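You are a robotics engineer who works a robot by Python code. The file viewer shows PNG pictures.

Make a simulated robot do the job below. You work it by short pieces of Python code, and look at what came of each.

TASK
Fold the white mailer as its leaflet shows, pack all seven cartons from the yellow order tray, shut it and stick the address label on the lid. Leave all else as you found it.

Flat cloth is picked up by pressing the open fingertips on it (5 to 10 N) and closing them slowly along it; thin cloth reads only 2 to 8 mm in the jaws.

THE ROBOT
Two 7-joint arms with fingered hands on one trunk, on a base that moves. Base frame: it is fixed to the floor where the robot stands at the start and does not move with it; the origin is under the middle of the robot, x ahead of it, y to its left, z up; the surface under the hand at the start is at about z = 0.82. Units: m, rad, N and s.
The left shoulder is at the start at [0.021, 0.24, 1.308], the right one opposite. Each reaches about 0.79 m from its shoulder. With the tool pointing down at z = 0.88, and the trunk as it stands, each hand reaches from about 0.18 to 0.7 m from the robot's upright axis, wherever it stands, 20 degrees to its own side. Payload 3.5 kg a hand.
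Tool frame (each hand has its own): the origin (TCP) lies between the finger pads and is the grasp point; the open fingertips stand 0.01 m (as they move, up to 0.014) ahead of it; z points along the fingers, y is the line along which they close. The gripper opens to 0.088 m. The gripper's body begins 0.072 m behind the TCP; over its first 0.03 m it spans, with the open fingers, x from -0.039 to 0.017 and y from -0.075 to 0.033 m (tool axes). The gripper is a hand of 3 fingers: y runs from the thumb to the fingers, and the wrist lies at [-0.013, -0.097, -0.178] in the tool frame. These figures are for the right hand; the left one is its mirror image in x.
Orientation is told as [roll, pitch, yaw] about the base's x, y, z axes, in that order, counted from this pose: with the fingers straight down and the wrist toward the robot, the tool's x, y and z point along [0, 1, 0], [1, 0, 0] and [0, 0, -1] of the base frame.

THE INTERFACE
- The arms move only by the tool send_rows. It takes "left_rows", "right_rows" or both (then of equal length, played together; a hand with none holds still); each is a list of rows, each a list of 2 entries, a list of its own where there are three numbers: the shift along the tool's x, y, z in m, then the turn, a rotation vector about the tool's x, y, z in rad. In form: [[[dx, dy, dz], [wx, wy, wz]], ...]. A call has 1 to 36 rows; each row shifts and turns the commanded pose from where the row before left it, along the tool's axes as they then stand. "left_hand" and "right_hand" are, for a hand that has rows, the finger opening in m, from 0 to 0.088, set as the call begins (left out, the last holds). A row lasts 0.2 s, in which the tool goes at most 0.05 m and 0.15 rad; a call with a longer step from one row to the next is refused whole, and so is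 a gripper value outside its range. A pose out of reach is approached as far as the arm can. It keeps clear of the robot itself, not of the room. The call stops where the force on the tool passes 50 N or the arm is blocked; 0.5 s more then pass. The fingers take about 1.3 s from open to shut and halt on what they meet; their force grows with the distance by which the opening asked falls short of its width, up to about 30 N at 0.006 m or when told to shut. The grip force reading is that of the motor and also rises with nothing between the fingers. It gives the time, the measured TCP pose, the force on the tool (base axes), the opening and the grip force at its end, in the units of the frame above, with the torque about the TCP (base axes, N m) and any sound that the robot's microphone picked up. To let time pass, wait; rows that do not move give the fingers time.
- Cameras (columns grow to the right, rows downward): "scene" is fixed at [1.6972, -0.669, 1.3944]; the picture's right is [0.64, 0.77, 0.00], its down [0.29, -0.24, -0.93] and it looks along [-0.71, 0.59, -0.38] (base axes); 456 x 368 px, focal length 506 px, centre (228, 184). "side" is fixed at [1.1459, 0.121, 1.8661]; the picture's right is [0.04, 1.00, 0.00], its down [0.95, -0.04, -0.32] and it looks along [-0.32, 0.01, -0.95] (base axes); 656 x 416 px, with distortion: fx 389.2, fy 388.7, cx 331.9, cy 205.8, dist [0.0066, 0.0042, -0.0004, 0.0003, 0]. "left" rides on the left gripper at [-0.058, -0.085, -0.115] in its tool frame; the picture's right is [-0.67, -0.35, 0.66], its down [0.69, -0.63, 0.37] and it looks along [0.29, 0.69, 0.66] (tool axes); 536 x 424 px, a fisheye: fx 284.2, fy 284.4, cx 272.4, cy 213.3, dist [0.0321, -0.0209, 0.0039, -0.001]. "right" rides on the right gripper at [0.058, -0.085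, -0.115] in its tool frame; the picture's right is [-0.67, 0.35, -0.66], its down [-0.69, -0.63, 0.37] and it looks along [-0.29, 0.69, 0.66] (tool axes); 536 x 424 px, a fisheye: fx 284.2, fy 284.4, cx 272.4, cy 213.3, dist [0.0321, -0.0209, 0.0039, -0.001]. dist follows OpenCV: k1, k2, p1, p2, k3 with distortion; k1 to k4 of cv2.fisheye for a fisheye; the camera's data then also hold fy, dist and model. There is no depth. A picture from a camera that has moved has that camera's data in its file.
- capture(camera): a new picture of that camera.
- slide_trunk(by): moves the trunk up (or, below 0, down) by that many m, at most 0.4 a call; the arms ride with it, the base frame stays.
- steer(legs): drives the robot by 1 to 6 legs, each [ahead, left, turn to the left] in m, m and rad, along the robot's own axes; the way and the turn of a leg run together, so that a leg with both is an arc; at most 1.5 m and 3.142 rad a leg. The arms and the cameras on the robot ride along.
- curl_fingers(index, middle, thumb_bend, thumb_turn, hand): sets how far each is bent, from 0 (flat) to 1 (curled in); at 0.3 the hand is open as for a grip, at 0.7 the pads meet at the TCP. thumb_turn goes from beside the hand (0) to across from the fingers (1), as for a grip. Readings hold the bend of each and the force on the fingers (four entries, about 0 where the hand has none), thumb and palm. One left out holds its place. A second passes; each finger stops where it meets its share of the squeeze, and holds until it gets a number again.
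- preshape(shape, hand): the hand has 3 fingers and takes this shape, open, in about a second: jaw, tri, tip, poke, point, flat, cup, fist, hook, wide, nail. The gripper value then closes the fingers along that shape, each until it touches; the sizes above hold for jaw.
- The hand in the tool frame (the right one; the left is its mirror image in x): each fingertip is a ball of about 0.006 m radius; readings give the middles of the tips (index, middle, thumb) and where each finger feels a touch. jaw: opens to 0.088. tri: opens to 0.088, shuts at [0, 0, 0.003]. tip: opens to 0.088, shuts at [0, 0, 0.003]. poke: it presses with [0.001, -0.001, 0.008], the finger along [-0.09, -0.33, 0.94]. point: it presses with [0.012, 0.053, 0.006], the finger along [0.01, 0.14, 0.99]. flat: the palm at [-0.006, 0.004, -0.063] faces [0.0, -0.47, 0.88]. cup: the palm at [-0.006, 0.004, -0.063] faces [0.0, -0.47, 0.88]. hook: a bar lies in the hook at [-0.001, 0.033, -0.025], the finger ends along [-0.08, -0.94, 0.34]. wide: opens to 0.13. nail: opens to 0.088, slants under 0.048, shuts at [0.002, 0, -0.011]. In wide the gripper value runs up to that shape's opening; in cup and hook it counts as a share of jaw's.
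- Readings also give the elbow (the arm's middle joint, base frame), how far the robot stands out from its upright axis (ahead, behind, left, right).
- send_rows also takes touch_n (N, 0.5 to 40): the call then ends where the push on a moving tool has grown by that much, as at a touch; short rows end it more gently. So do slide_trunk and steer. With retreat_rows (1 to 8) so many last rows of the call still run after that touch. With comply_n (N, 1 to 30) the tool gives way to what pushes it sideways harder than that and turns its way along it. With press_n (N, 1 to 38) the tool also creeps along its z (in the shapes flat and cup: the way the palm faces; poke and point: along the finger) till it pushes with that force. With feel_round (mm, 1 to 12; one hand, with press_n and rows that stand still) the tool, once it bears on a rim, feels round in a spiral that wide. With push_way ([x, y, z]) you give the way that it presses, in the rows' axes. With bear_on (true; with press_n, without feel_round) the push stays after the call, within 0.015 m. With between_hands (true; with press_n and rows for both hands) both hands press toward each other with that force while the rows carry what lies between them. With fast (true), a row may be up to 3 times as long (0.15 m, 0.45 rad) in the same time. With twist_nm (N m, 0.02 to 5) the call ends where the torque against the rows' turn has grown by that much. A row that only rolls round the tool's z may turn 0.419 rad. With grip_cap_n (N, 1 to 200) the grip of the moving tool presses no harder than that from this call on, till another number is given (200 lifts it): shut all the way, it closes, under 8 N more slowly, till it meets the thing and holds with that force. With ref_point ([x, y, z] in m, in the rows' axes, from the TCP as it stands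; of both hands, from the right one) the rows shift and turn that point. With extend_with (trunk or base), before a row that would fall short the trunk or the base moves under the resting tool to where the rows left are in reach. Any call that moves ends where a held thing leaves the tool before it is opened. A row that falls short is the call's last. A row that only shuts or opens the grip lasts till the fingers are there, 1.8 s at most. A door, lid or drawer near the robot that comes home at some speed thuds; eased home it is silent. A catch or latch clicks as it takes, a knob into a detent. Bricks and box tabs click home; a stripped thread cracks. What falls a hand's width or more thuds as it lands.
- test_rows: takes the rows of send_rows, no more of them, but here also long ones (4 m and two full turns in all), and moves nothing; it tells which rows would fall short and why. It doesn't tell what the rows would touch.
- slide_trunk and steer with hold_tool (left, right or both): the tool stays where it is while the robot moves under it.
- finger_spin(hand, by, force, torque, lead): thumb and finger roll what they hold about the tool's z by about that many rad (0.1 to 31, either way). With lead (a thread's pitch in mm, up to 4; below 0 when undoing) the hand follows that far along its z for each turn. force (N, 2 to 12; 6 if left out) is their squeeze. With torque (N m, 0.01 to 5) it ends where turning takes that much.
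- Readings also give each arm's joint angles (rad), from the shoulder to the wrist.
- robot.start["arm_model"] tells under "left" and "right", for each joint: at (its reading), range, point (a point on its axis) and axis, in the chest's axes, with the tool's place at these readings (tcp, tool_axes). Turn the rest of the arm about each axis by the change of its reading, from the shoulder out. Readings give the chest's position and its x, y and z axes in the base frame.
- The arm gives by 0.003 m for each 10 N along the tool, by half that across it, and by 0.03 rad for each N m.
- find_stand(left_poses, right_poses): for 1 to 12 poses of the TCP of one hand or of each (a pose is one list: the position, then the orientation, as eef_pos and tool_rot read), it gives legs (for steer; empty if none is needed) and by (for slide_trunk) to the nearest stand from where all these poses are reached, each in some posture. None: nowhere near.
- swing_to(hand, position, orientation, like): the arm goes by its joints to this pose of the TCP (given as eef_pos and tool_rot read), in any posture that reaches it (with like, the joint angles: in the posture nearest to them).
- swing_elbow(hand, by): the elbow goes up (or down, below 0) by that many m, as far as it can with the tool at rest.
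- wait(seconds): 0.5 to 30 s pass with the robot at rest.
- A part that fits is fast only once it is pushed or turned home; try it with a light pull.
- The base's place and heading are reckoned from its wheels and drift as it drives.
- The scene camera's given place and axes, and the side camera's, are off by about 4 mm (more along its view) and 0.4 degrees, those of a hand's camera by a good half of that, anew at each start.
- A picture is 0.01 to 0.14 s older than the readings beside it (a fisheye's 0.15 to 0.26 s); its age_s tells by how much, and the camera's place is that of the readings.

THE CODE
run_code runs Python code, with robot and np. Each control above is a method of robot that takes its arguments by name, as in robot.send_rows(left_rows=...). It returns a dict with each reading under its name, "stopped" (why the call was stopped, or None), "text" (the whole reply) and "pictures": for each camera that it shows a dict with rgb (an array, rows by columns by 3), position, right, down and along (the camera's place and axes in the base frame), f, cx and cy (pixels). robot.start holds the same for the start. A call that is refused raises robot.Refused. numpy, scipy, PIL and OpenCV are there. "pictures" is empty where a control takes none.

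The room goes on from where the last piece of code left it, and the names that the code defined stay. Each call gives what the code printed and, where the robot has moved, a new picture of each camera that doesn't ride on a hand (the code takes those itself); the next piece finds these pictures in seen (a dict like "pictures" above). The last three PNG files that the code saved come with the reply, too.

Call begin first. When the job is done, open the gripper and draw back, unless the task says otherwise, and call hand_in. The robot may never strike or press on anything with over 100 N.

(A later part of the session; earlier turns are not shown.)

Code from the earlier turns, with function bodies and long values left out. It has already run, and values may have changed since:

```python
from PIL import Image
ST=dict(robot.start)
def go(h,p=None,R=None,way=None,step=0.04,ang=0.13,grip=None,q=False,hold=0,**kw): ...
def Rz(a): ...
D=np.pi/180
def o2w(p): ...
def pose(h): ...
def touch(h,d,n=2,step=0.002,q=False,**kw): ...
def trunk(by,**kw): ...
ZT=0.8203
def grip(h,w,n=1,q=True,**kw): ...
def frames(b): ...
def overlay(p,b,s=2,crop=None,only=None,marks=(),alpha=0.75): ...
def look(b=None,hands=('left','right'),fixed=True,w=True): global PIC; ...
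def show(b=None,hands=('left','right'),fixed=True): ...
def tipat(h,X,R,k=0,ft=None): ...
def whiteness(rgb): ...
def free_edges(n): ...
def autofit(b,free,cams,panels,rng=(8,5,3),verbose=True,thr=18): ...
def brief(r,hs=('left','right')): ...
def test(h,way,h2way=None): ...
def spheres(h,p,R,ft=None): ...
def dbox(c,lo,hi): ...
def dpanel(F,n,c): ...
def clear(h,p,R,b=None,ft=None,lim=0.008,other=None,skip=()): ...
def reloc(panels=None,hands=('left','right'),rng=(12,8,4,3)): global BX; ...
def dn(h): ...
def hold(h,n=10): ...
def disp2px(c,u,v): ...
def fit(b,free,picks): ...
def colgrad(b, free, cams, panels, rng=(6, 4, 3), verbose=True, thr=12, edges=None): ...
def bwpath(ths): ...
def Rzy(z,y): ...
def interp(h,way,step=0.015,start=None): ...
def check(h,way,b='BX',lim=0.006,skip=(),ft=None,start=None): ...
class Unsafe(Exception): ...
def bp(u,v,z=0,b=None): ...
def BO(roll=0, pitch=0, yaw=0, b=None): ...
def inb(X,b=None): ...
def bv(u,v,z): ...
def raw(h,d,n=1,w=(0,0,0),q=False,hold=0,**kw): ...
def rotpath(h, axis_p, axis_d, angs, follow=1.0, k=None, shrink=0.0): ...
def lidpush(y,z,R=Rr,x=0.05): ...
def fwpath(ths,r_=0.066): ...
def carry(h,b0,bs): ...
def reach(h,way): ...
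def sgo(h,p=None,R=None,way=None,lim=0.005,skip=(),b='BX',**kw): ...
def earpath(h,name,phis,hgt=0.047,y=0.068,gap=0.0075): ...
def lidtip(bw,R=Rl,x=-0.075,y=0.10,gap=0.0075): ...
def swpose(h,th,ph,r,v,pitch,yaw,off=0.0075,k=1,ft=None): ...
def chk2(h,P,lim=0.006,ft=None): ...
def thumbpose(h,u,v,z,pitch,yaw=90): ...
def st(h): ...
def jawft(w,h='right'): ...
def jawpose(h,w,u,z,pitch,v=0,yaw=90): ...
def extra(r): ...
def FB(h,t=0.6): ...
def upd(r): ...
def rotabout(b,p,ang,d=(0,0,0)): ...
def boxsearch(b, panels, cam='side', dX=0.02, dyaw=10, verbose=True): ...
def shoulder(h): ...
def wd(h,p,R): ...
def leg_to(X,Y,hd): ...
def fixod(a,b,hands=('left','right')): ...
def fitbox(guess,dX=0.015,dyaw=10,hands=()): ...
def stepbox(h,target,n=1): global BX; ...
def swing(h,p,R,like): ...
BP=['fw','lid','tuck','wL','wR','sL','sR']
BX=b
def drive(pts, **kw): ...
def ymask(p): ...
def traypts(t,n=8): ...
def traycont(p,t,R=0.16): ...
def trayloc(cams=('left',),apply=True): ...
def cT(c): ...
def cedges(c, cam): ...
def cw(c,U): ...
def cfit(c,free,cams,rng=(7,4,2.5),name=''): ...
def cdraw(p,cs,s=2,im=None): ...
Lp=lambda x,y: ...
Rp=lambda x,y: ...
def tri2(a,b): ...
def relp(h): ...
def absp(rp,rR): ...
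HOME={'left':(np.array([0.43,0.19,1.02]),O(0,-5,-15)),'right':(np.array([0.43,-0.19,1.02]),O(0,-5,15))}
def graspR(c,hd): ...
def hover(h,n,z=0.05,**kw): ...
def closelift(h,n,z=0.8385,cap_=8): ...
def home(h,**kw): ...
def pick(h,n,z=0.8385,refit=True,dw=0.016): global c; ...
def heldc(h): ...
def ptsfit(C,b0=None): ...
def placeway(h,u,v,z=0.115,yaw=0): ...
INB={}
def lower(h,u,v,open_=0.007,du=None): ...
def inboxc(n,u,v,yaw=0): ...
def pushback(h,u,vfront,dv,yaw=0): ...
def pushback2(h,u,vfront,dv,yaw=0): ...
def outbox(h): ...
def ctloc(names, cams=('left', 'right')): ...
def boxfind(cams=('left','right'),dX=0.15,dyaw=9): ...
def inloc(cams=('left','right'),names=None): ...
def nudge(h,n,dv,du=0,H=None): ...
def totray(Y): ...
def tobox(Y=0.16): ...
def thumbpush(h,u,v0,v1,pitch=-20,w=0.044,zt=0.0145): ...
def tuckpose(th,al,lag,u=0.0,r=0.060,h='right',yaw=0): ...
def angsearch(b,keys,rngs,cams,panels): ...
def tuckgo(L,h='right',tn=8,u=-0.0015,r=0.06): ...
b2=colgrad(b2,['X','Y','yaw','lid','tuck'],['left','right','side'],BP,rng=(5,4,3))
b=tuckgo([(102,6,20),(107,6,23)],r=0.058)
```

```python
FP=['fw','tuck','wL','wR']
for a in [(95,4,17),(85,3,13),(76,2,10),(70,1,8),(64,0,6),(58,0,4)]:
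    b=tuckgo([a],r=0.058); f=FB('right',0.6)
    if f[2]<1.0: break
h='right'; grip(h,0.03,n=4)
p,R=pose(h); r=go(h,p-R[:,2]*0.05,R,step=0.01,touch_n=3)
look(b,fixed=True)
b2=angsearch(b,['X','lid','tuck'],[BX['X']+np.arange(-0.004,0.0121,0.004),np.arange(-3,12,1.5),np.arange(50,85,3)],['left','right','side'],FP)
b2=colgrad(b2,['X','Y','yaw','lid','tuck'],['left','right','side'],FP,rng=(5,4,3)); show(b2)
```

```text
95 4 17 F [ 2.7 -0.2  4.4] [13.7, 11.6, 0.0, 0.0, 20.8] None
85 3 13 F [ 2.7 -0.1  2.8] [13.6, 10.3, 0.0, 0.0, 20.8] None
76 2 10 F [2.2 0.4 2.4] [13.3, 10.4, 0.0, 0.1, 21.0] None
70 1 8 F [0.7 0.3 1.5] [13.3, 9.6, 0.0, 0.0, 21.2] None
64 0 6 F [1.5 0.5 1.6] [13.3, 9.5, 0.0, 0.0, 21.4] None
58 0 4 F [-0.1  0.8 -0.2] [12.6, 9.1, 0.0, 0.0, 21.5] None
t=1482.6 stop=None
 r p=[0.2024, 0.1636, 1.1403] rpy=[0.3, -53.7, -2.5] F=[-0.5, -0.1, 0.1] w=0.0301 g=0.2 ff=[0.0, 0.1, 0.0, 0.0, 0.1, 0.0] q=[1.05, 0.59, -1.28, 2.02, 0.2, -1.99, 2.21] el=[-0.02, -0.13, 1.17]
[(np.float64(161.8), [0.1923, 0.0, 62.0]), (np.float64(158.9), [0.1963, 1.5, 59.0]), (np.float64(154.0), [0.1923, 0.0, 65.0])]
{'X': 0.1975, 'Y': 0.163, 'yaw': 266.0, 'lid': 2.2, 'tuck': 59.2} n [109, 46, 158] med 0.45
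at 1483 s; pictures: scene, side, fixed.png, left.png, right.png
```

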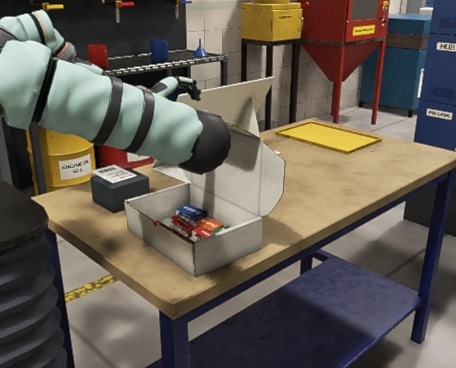

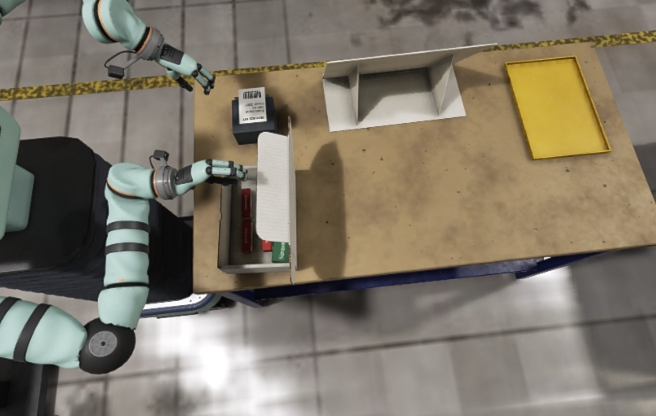

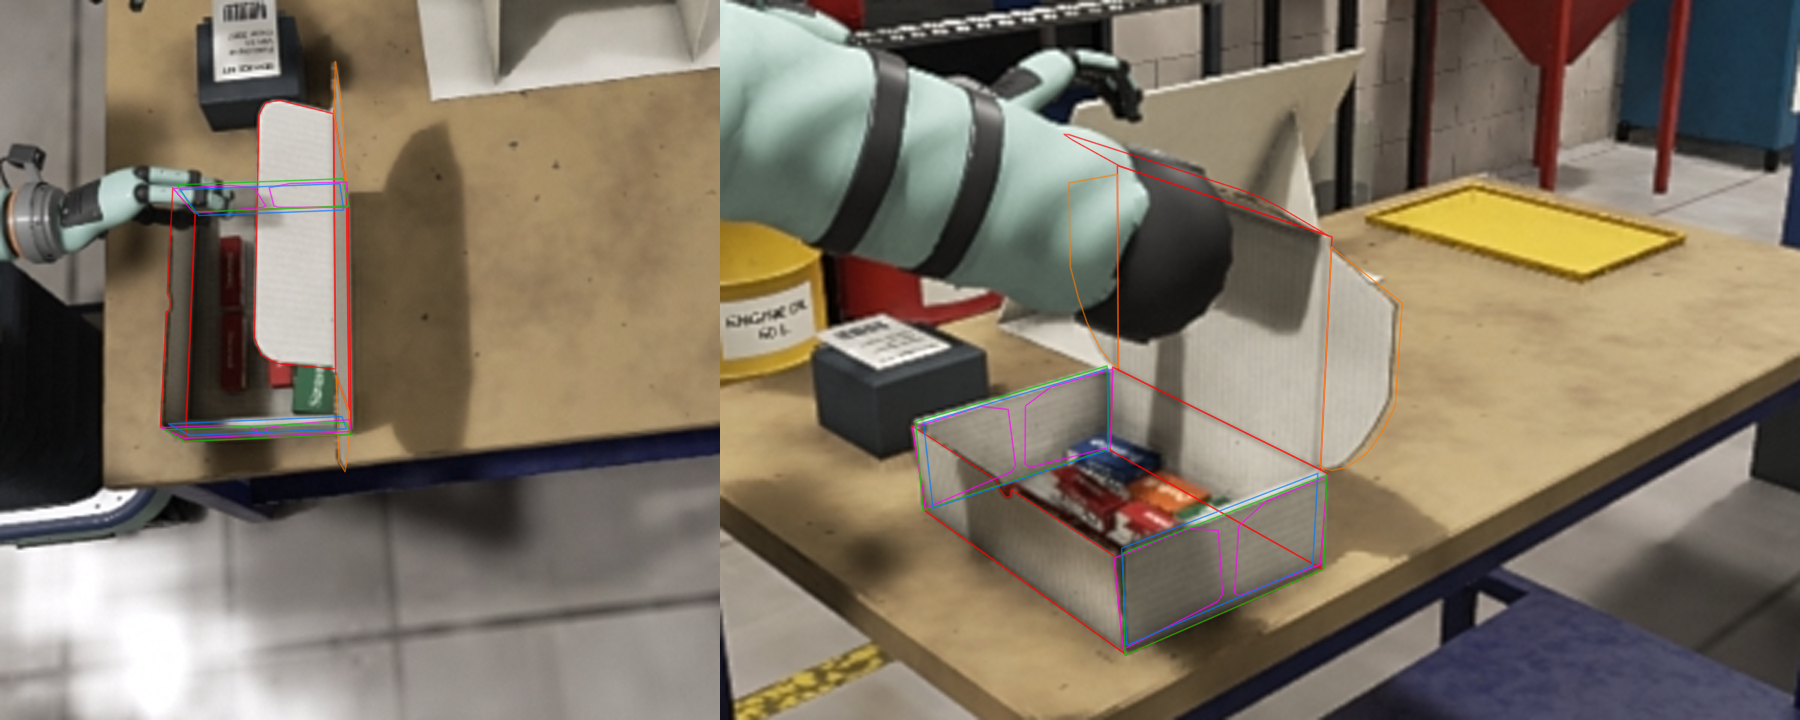

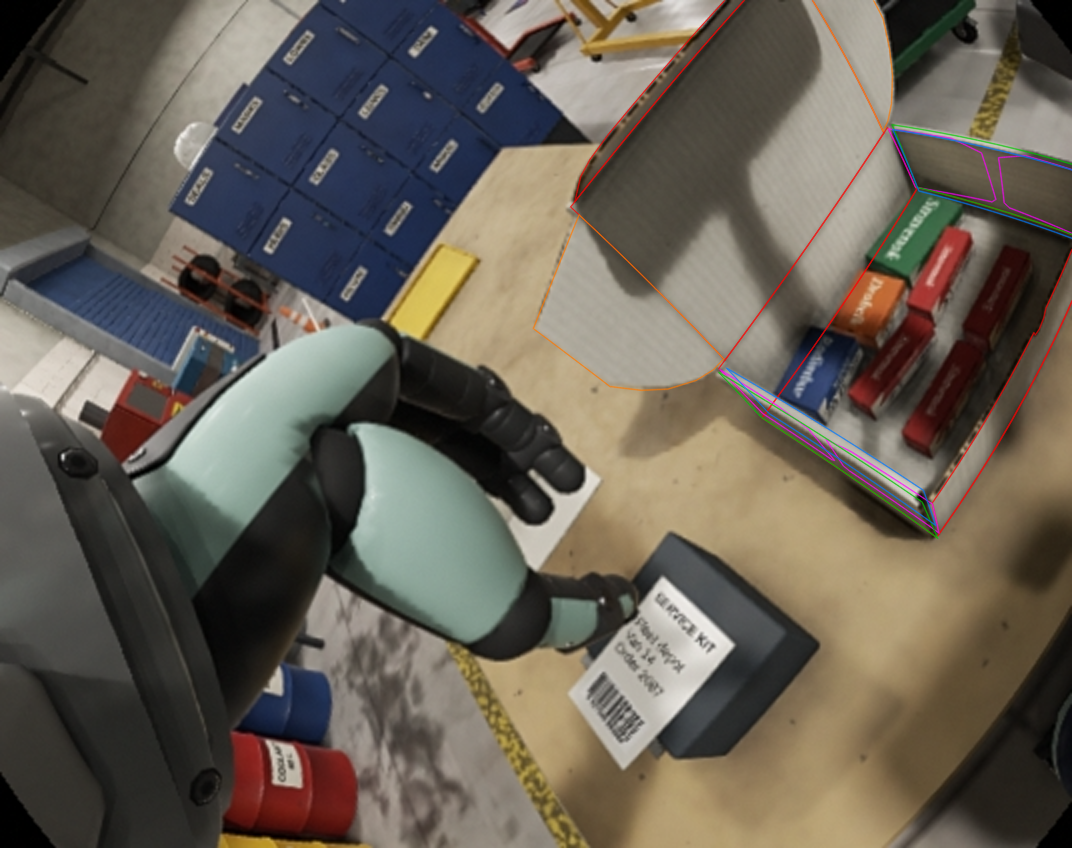

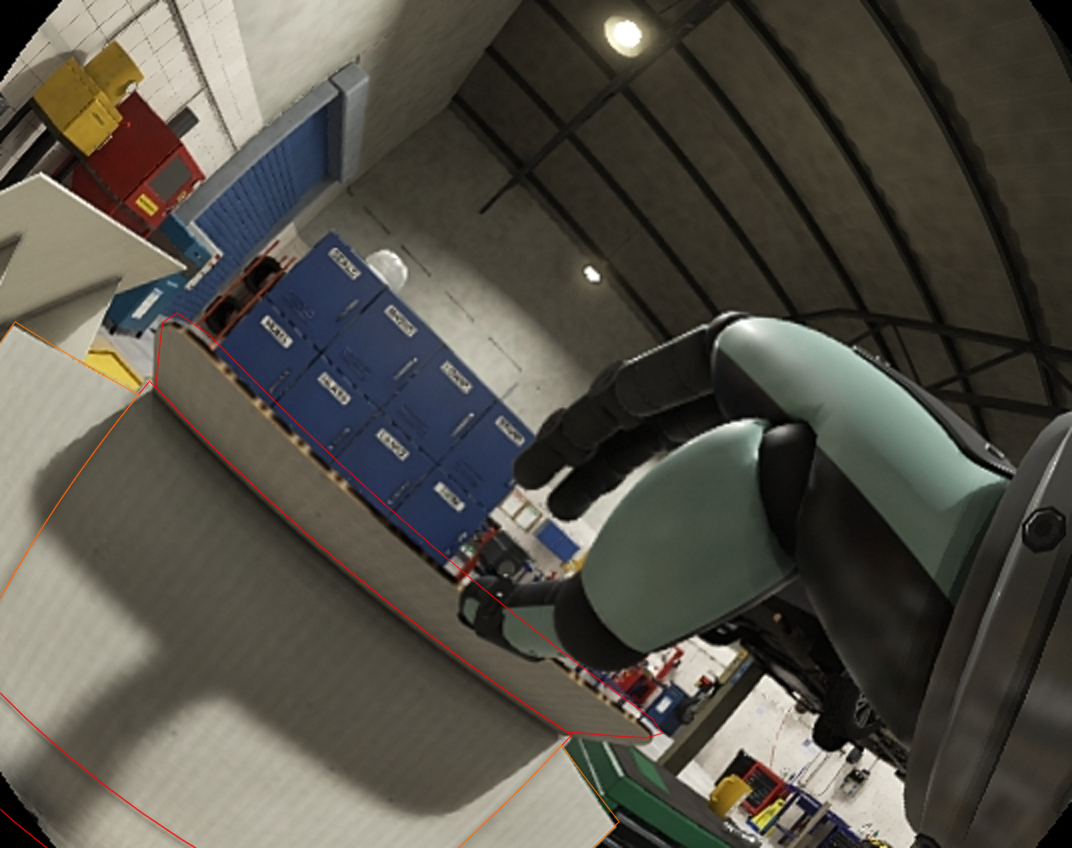

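```python
BX.update({k:b2[k] for k in ['X','Y','yaw','lid','tuck']})
h='right'; p,R=pose(h); P,Q=absp(*HOME[h])
sgo(h,way=[(p+[-0.05,-0.05,0.01],R),(P+[0,0,0.1],Q)],step=0.03,ang=0.1)
trunk(-0.10)
drive([(-0.315,0.14,0)])
look(BX,fixed=False)
b=colgrad(BX,['X','Y','yaw'],['left','right'],FP,rng=(7,5,4,3)); fixod(BX,b)
INB['red4']=(0.042,-0.038)
C={}
for n in ['red1','red4','red2','red3']:
    c=cfit(inboxc(n,*INB[n]),['X','Y','yaw'],['left','right'],name=n); C[n]=c; print(inb([c['X'],c['Y'],ZT]))
for h in('left','right'): Image.fromarray(cdraw(PIC[h],list(C.values()),2,overlay(PIC[h],BX,2))).save(h+'.png')
```

```text
t=1486.7 stop=None
 r p=[0.1146, 0.0191, 1.1214] rpy=[-0.2, -5.0, 15.1] F=[-0.0, 0.4, 0.2] w=0.0302 g=0.1 ff=[0.1, 0.1, 0.0, 0.1, 0.0, 0.0] q=[1.14, 1.34, -1.08, 2.32, 1.28, -1.34, 1.51] el=[-0.12, -0.28, 1.31]
t=1488.5 stop=None
 l p=[0.1168, 0.4015, 1.0199] rpy=[0.2, -4.8, -15.3] F=[-0.1, -0.5, 0.0] w=0.0280 g=0.0 ff=[0.0, 0.0, 0.0, 0.0, 0.0, 0.0] q=[0.99, 1.33, -0.82, 2.4, 1.34, -1.48, 1.52] el=[-0.11, 0.71, 1.18]
 r p=[0.1132, 0.019, 1.0206] rpy=[-0.2, -5.0, 15.1] F=[-0.4, -0.7, 0.5] w=0.0302 g=0.0 ff=[0.0, 0.0, 0.1, 0.0, 0.0, 0.0] q=[1.09, 1.36, -0.92, 2.41, 1.32, -1.44, 1.56] el=[-0.1, -0.29, 1.19]
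chest [-0.313  0.21   1.188] [ 0.995 -0.004 -0.1  ] [-0.263, 0.191] [0.481, 0.253, 0.56, 0.557] elbows [-0.10560755  0.70841045  1.1763    ] [-0.10456202 -0.28728728  1.1938    ]
t=1490 base [-0.316  0.14 ] -0.3 None []
{'X': 0.1988, 'Y': 0.1624, 'yaw': 265.5} n [91, 100] med 0.78
base [-0.3166  0.1364  0.0032]
red1 {'X': 0.1576, 'Y': 0.2165, 'yaw': 268.1} [51, 53] 0.35
[-0.0506 -0.0435  0.    ]
red4 {'X': 0.1549, 'Y': 0.1222, 'yaw': 267.1} [60, 60] 0.37
[ 0.0437 -0.0396  0.    ]
red2 {'X': 0.2087, 'Y': 0.2091, 'yaw': 261.7} [55, 50] 0.38
[-0.0467  0.008   0.    ]
red3 {'X': 0.2089, 'Y': 0.1192, 'yaw': 269.1} [55, 57] 0.32
[0.0429 0.0144 0.    ]
at 1491 s; pictures: scene, side, left.png, right.png
```

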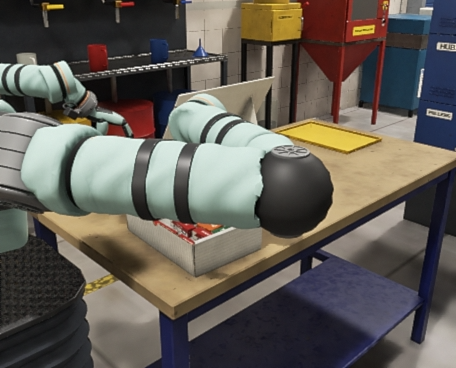

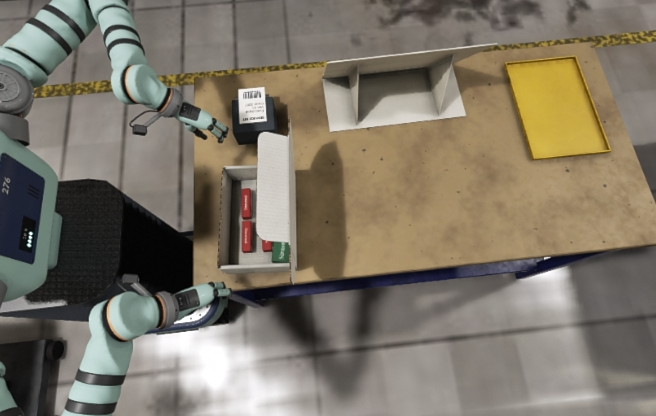

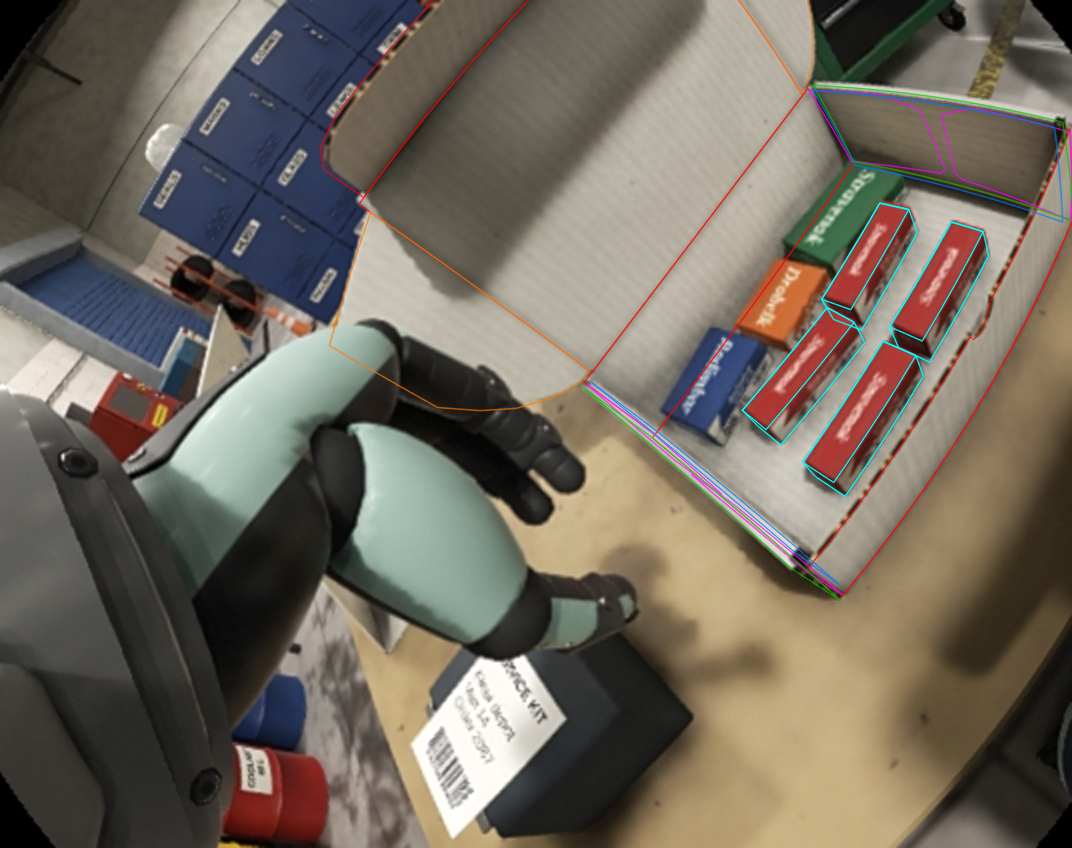

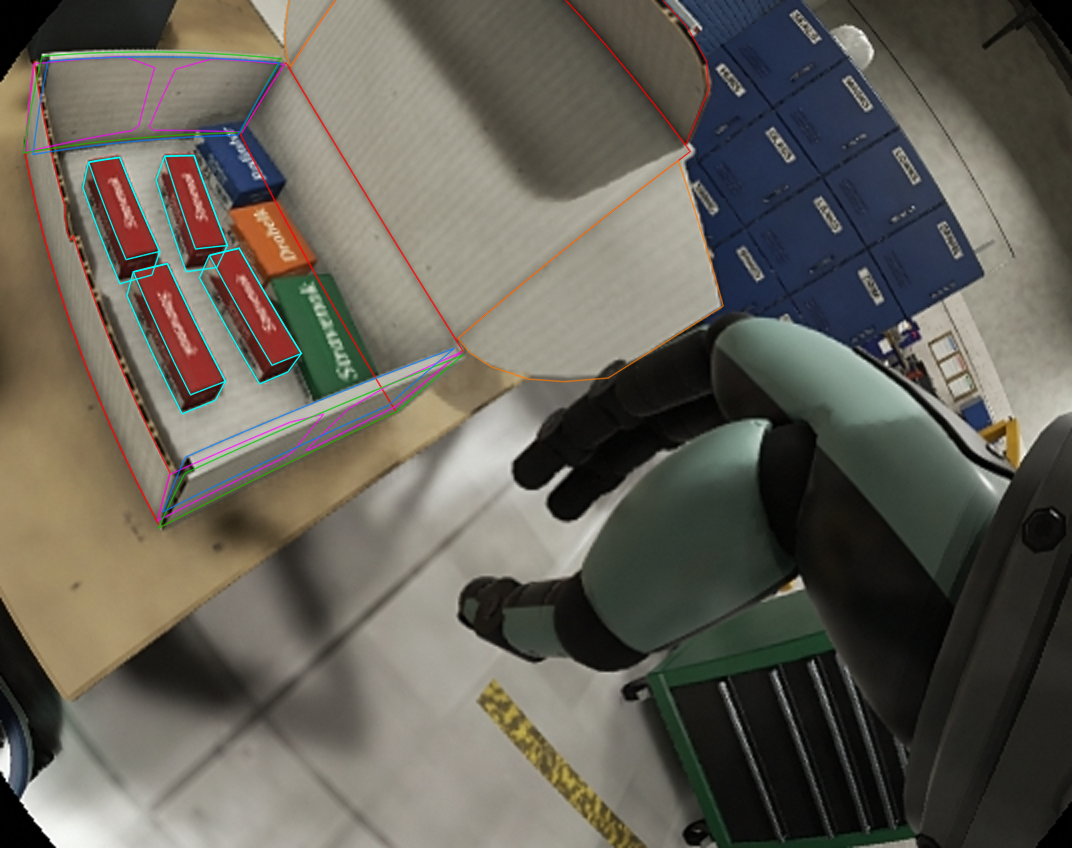

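```python
def holdfloor(h,u,v,yaw,N=16,w=0.034):
    R=BO(0,2,yaw); P=bp(u,v,0.0)
    sgo(h,way=[(bp(u,v-0.01,0.15),R),(P+[0,0,0.04],R)],grip=w,step=0.025,ang=0.1,q=True,lim=0.003)
    r=touch(h,[0,0,-0.03],n=3,step=0.003); print('z',inb(pose(h)[0]))
    hold(h,N); print('z',inb(pose(h)[0]),ST[h+'_fingertips'])
holdfloor('left',-0.042,-0.043,-8)
def SO(h,yaw,p=15,roll=0):
    # hand on its side, palm inward; yaw toward the box's middle, p down
    s=1 if h=='right' else -1; y_,p_=yaw*D,p*D
    z=np.array([-s*np.sin(y_)*np.cos(p_),np.cos(y_)*np.cos(p_),-np.sin(p_)]); y=np.array([s*np.cos(y_),np.sin(y_),0]); 
    R=Rz(BX['yaw']*D)@np.c_[np.cross(y,z),y,z]
    return R@Rz(s*roll*D)
def wingpose(h,th,al,yaw,back=0.018,s_=0.088,gap=0.0,p=15):
    s=1 if h=='right' else -1; n='w'+h[0].upper()
    b=dict(BX,lid=al+(90-BX['bw']),**{n:th}); F=frames(b)[n]; R=SO(h,yaw,p)
    E=(F@np.array([-s*s_,0.0705,-0.0015,1]))[:3]; nrm=-F[:3,2]; d=F[:3,1]
    ft=jawft(0.088,h); tip=np.array(ft[:2]).mean(0)
    zh=R[:,2]
    T=E+zh*back+R[:,1]*(0.008+gap)
    dist=(T-E)@nrm
    if dist<0.0065+gap:   # the ball lies on the face
        T=E-d*min(back,0.016)+nrm*(0.0065+gap)
    return T-R@tip,R,b
WP=[(0,-1,25),(12,3,25),(24,7,25),(36,10,25),(48,10,27),(60,9,33),(72,7,40),(84,4,47),(94,1,52)]
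h='right'; ot=spheres('left',*pose('left'))
for a in WP:
    p,R,b=wingpose(h,*a); print(a,inb(p),wd(h,p,R),clear(h,p,R,b,jawft(0.088,h),0.006,ot,()))
```

```text
t=1495.0 stop=stopped in row 6 (left hand): the force on the tool changed by as much as was asked; the c
 l p=[0.1588, 0.2058, 0.8489] rpy=[0.0, 1.7, -11.9] F=[-0.3, 0.2, 1.0] w=0.0331 g=0.0 ff=[0.0, 1.3, 0.1, 0.0, 0.1, 0.1] q=[0.98, 0.7, -1.17, 1.9, 0.95, -1.54, 1.66] el=[-0.03, 0.51, 1.05]
z [-0.04   -0.0416  0.0286]
t=1496.2 stop=None
 l p=[0.1578, 0.2073, 0.8456] rpy=[0.2, 0.5, -11.9] F=[-0.8, 0.9, 16.8] w=0.0339 g=0.0 ff=[0.1, 15.9, 0.0, 0.1, 0.0, 0.0] q=[0.97, 0.7, -1.17, 1.89, 0.91, -1.52, 1.66] el=[-0.03, 0.51, 1.05]
z [-0.0414 -0.0427  0.0253] [[-0.0051, 0.0226, 0.0039], [0.0093, 0.0229, 0.0035], [0.0008, -0.0237, 0.0033]]
(0, -1, 25) [0.1531 0.0957 0.1654] 0.453 {'idx/wR': 2, 'mid/wR': 2}
(12, 3, 25) [0.1519 0.0749 0.1646] 0.436 {'idx/wR': 2, 'mid/wR': 2}
(24, 7, 25) [0.1476 0.0548 0.1614] 0.422 {'idx/wR': 3, 'mid/wR': 2}
(36, 10, 25) [0.1405 0.0378 0.1571] 0.413 {'idx/wR': 3, 'mid/wR': 2}
(48, 10, 27) [0.1311 0.0252 0.1551] 0.405 {'idx/wR': 3, 'mid/wR': 3, 'midT/wR': 4}
(60, 9, 33) [0.1202 0.0132 0.1549] 0.392 {'idx/wR': 3, 'idxT/wR': 1, 'mid/wR': 3, 'midT/wR': 0}
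(72, 7, 40) [0.1147 0.0031 0.1634] 0.375 {'idxT/wR': 0, 'midT/wR': 1}
(84, 4, 47) [ 0.1083 -0.0008  0.1661] 0.369 {'idxT/wR': -1, 'midT/wR': 2}
(94, 1, 52) [ 0.1023 -0.0005  0.1691] 0.369 {'idxT/wR': -1, 'midT/wR': 2}
at 1496 s; pictures: scene, side
```

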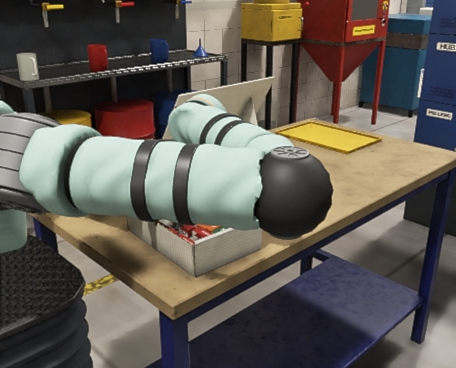

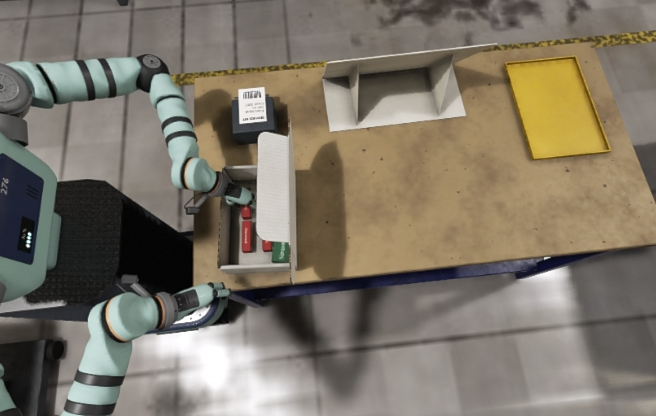

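```python
print(ST.get('left_touches'), [k for k in ST if k.startswith('left')])
raw('left',[0,0,0.006],n=3)
look(BX,fixed=False)
for h in('left','right'): Image.fromarray(cdraw(PIC[h],list(C.values()),2,overlay(PIC[h],None,2))).save(h+'.png')
```

```text
None ['left_eef_pos', 'left_tool_rot', 'left_ft_force', 'left_torque', 'left_gripper_width', 'left_grasp_force', 'left_shape', 'left_bend', 'left_finger forces', 'left_fingertips', 'left_joint angles', 'left_elbow', 'left hand out of reach, approached as far as the arm can', "left joints allow a turn about the tool's z of", 'left_mean force', 'left_still pressing with', 'left_touch']
t=1497.2 stop=None
 l p=[0.1587, 0.2068, 0.8487] rpy=[-0.1, 1.3, -11.8] F=[0.4, 0.7, 5.8] w=0.0335 g=0.1 ff=[0.0, 5.5, 0.0, 0.0, 0.1, 0.1] q=[0.98, 0.7, -1.17, 1.9, 0.94, -1.53, 1.66] el=[-0.03, 0.51, 1.05]
at 1498 s; pictures: scene, side, left.png, right.png
```

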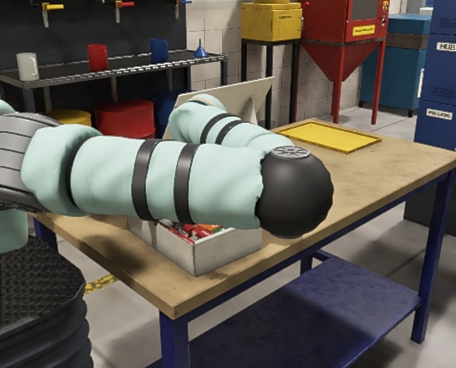

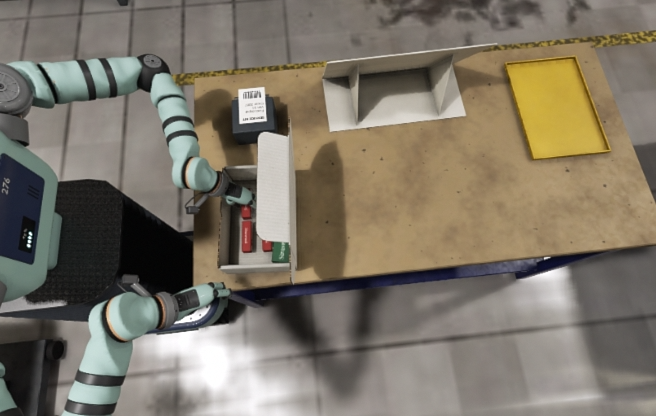

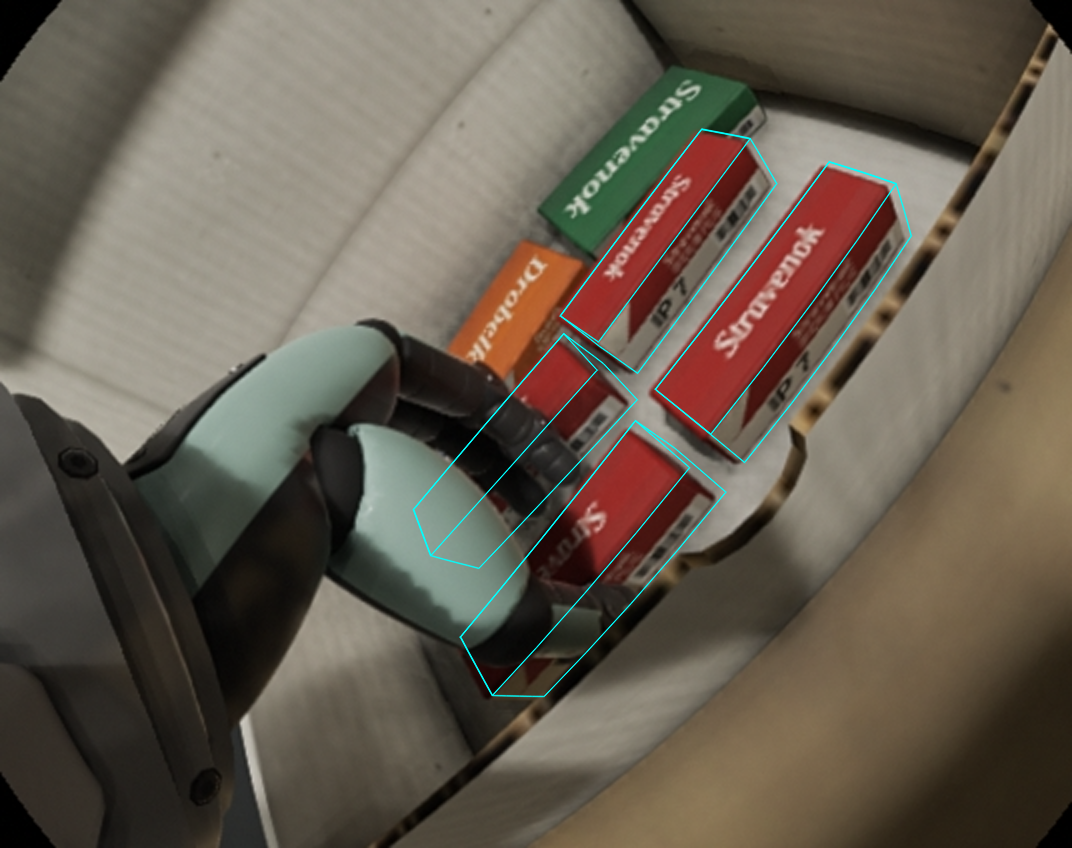

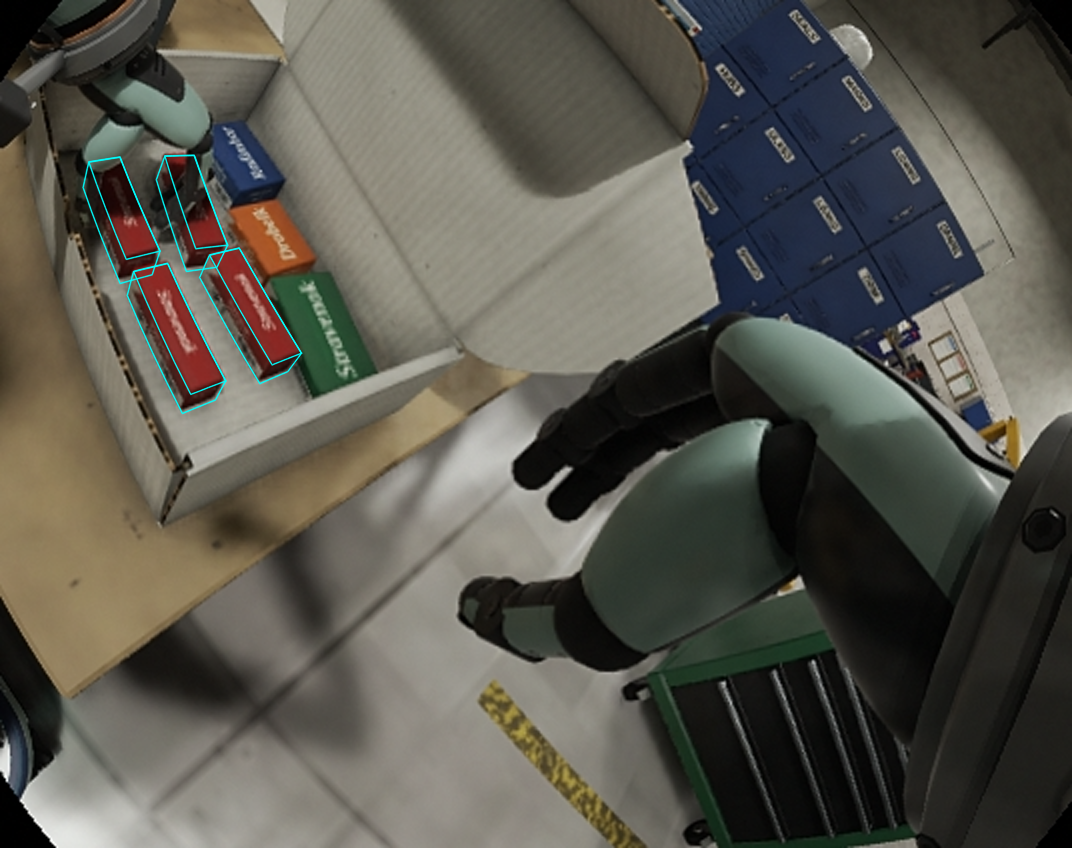

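```python
h='left'
raw(h,[0,0,0.006],n=2,q=True); print(ST[h+'_finger forces'],ST.get('left_touch'))
grip(h,0.026,n=3); R=BO(0,-3,-8)
go(h,bp(-0.050,-0.0445,0.031),R,step=0.004,q=True)
r=touch(h,[0,0,-0.021],n=3,step=0.002); print('z',inb(pose(h)[0]),ST.get('left_touch'))
```

```text
[0.0, 0.0, 0.0, 0.0, 0.1, 0.0] [None, [0.0102, 0.037, -0.0004], None]
t=1504.6 stop=stopped in row 11 (left hand): the force on the tool changed by as much as was asked; the 
 l p=[0.1564, 0.217, 0.8336] rpy=[0.1, -2.6, -12.3] F=[-1.3, -0.3, -0.2] w=0.0276 g=0.1 ff=[0.0, 0.1, 0.0, 0.0, 0.0, 0.0] q=[0.91, 0.73, -1.18, 1.92, 0.78, -1.46, 1.65] el=[-0.04, 0.52, 1.04]
z [-0.051  -0.0447  0.0133] [None, [0.0102, 0.037, -0.0004], None]
at 1505 s; pictures: scene, side
```

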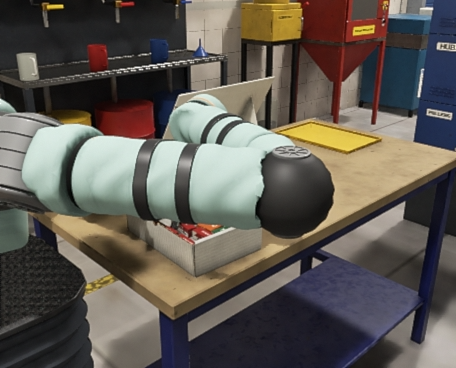

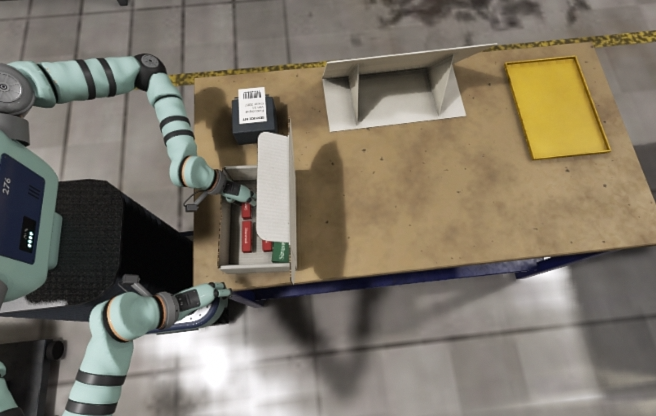

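```python
hold('left',16); print(inb(pose('left')[0]),ST.get('left_touch'))
h='right'
p,R,b=wingpose(h,0,-1,25,gap=0.008)
pre=p+bv(0.03,-0.07,0.0); pre0=pre+bv(0.02,-0.06,0.03)
grip(h,0.088,n=3)
way=[(pre0,R),(pre,R),(p+bv(0.015,-0.01,0),R),(p,R)]
print(check(h,way),reach(h,way+[wingpose(h,*a)[:2] for a in WP]))
sgo(h,way=way,step=0.025,ang=0.1,lim=0.003)
look(BX,fixed=True)
```

```text
t=1505.7 stop=None
 l p=[0.1568, 0.2173, 0.8331] rpy=[0.1, -2.5, -12.3] F=[-1.8, 1.3, 16.4] w=0.0277 g=0.1 ff=[0.1, 0.0, 0.0, 0.1, 16.2, 0.1] q=[0.91, 0.72, -1.18, 1.91, 0.79, -1.46, 1.64] el=[-0.04, 0.52, 1.04]
[-0.0513 -0.0444  0.0128] [None, None, [-0.0025, -0.022, 0.0098]]
{} None
t=1519.3 stop=None
 r p=[0.2852, -0.0031, 0.9857] rpy=[75.1, 0.2, -68.9] F=[-0.0, 0.3, 0.5] w=0.0815 g=0.0 ff=[0.1, 0.0, 0.0, 0.0, 0.0, 0.0] q=[0.48, 0.2, -0.44, 1.81, -0.32, -1.37, 2.74] el=[-0.13, -0.13, 0.92]
at 1520 s; pictures: scene, side, fixed.png, left.png, right.png
```

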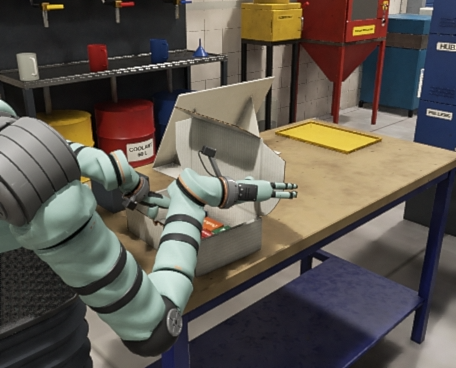

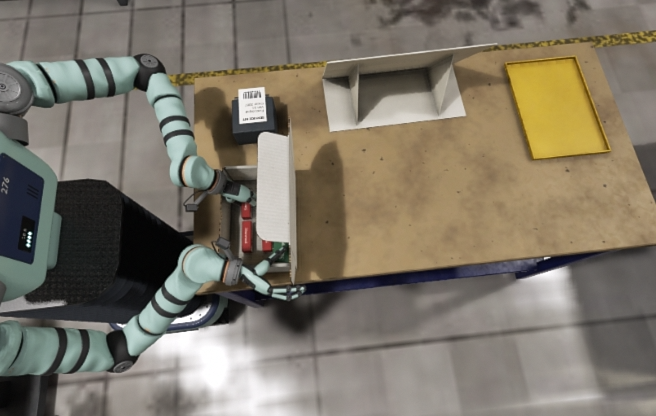

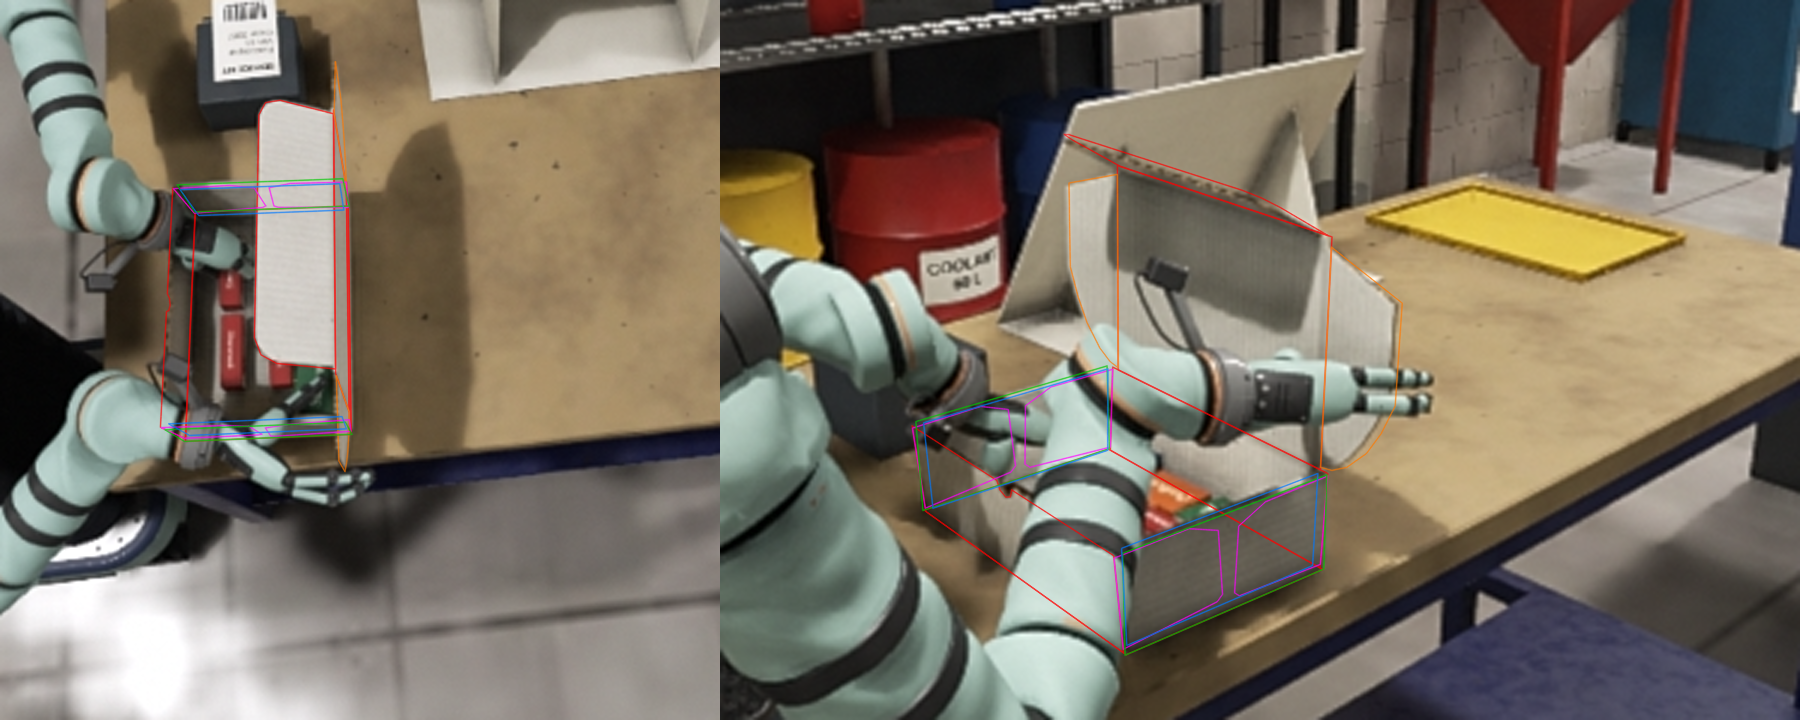

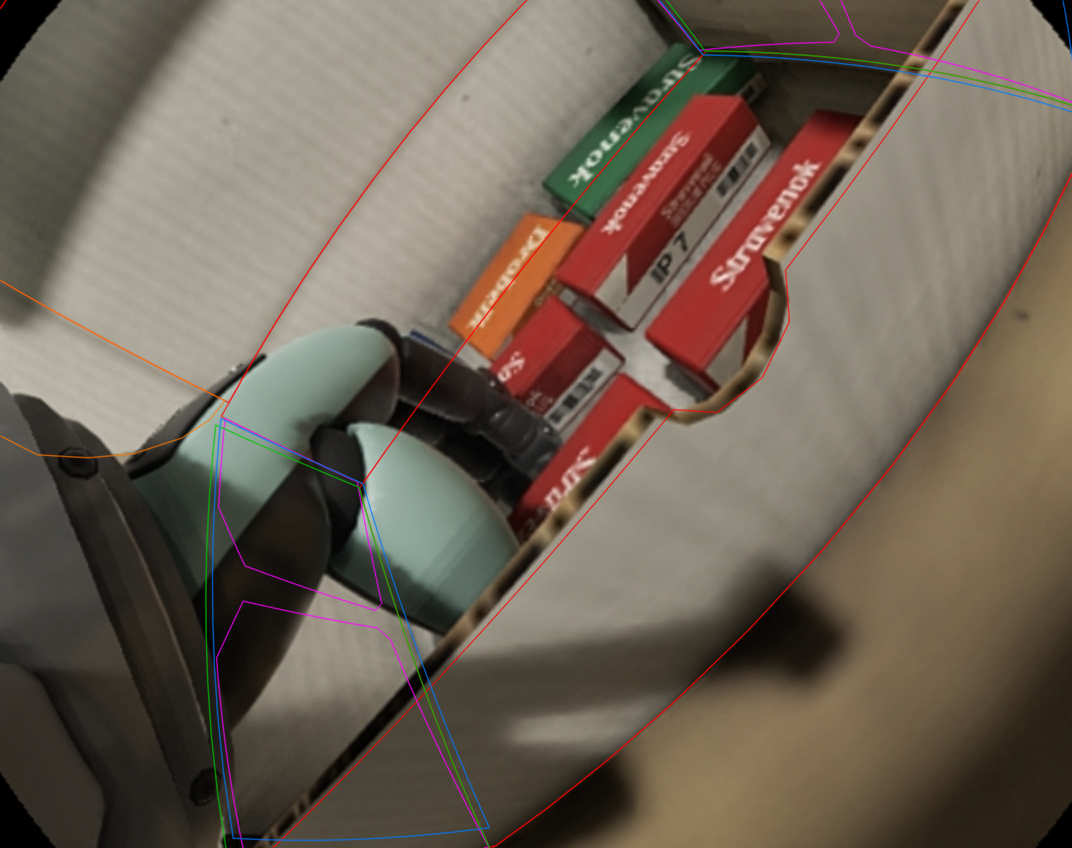

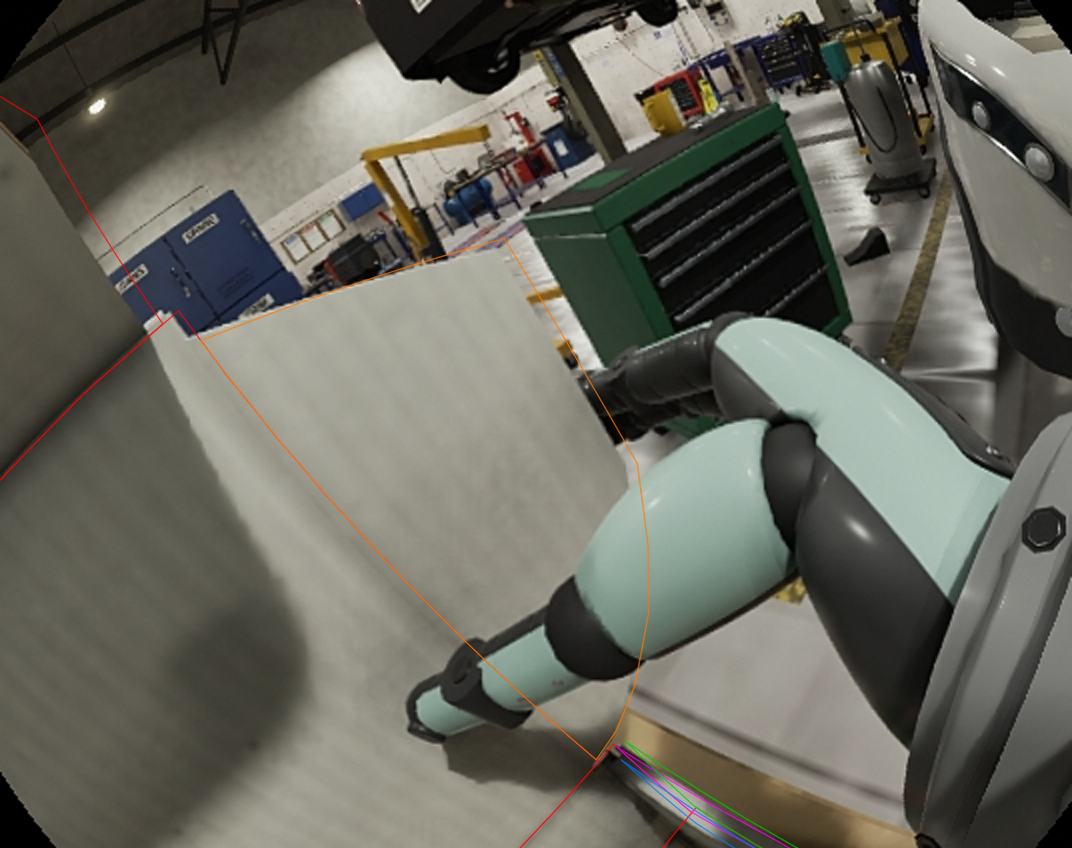

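```python
def winggo(h,L,tn=7):
    for a in L:
        p,R,b=wingpose(h,*a)
        r_=go(h,p,R,step=0.006,ang=0.04,q=True,touch_n=tn)
        f=FB(h,0.6); print(a,'F',f,ST[h+'_finger forces'][:5],ST.get(h+'_touch'),r_['stopped'],np.round(o2w(ST[h+'_elbow']),2))
        if r_['stopped']: break
    return b
b=winggo('right',WP[:5])
look(b,fixed=True)
b2=angsearch(b,['lid','wR'],[np.arange(0,36,2),np.arange(10,70,3)],['right','side','scene'],['tuck','wL','wR'])
b2=colgrad(b2,['lid','wR'],['right','side','scene'],['tuck','wL','wR'],rng=(4,3)); show(b2,('right',))
```

```text
(0, -1, 25) F [ 2.3  0.6 -0.1] [2.6, 0.1, 0.0, 0.1, 0.0] [[0.0069, 0.0375, -0.0182], None, None] None [-0.13 -0.13  0.91]
(12, 3, 25) F [5.1 0.8 0. ] [5.6, 0.0, 0.1, 0.0, 0.0] [[0.0057, 0.0353, -0.0179], None, None] None [-0.15 -0.13  0.91]
(24, 7, 25) F [ 2.   1.  -0.1] [2.6, 0.0, 0.0, 0.0, 0.0] [[0.0059, 0.0354, -0.0162], None, None] None [-0.16 -0.13  0.9 ]
(36, 10, 25) F [1.7 1.  0.5] [2.0, 0.0, 0.0, 0.0, 0.0] [[0.006, 0.0345, -0.0156], None, None] None [-0.17 -0.12  0.9 ]
(48, 10, 27) F [0.9 1.3 0.1] [1.4, 0.0, 0.0, 0.0, 0.0] [[0.0059, 0.0346, -0.0149], None, None] None [-0.18 -0.12  0.9 ]
[(np.float64(213.0), [14.0, 52.0]), (np.float64(212.7), [14.0, 49.0]), (np.float64(208.4), [14.0, 55.0])]
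{'lid': 13.1, 'wR': 52.8} n [21, 135, 122] med 1.04
at 1533 s; pictures: scene, side, left.png, fixed.png, right.png
```

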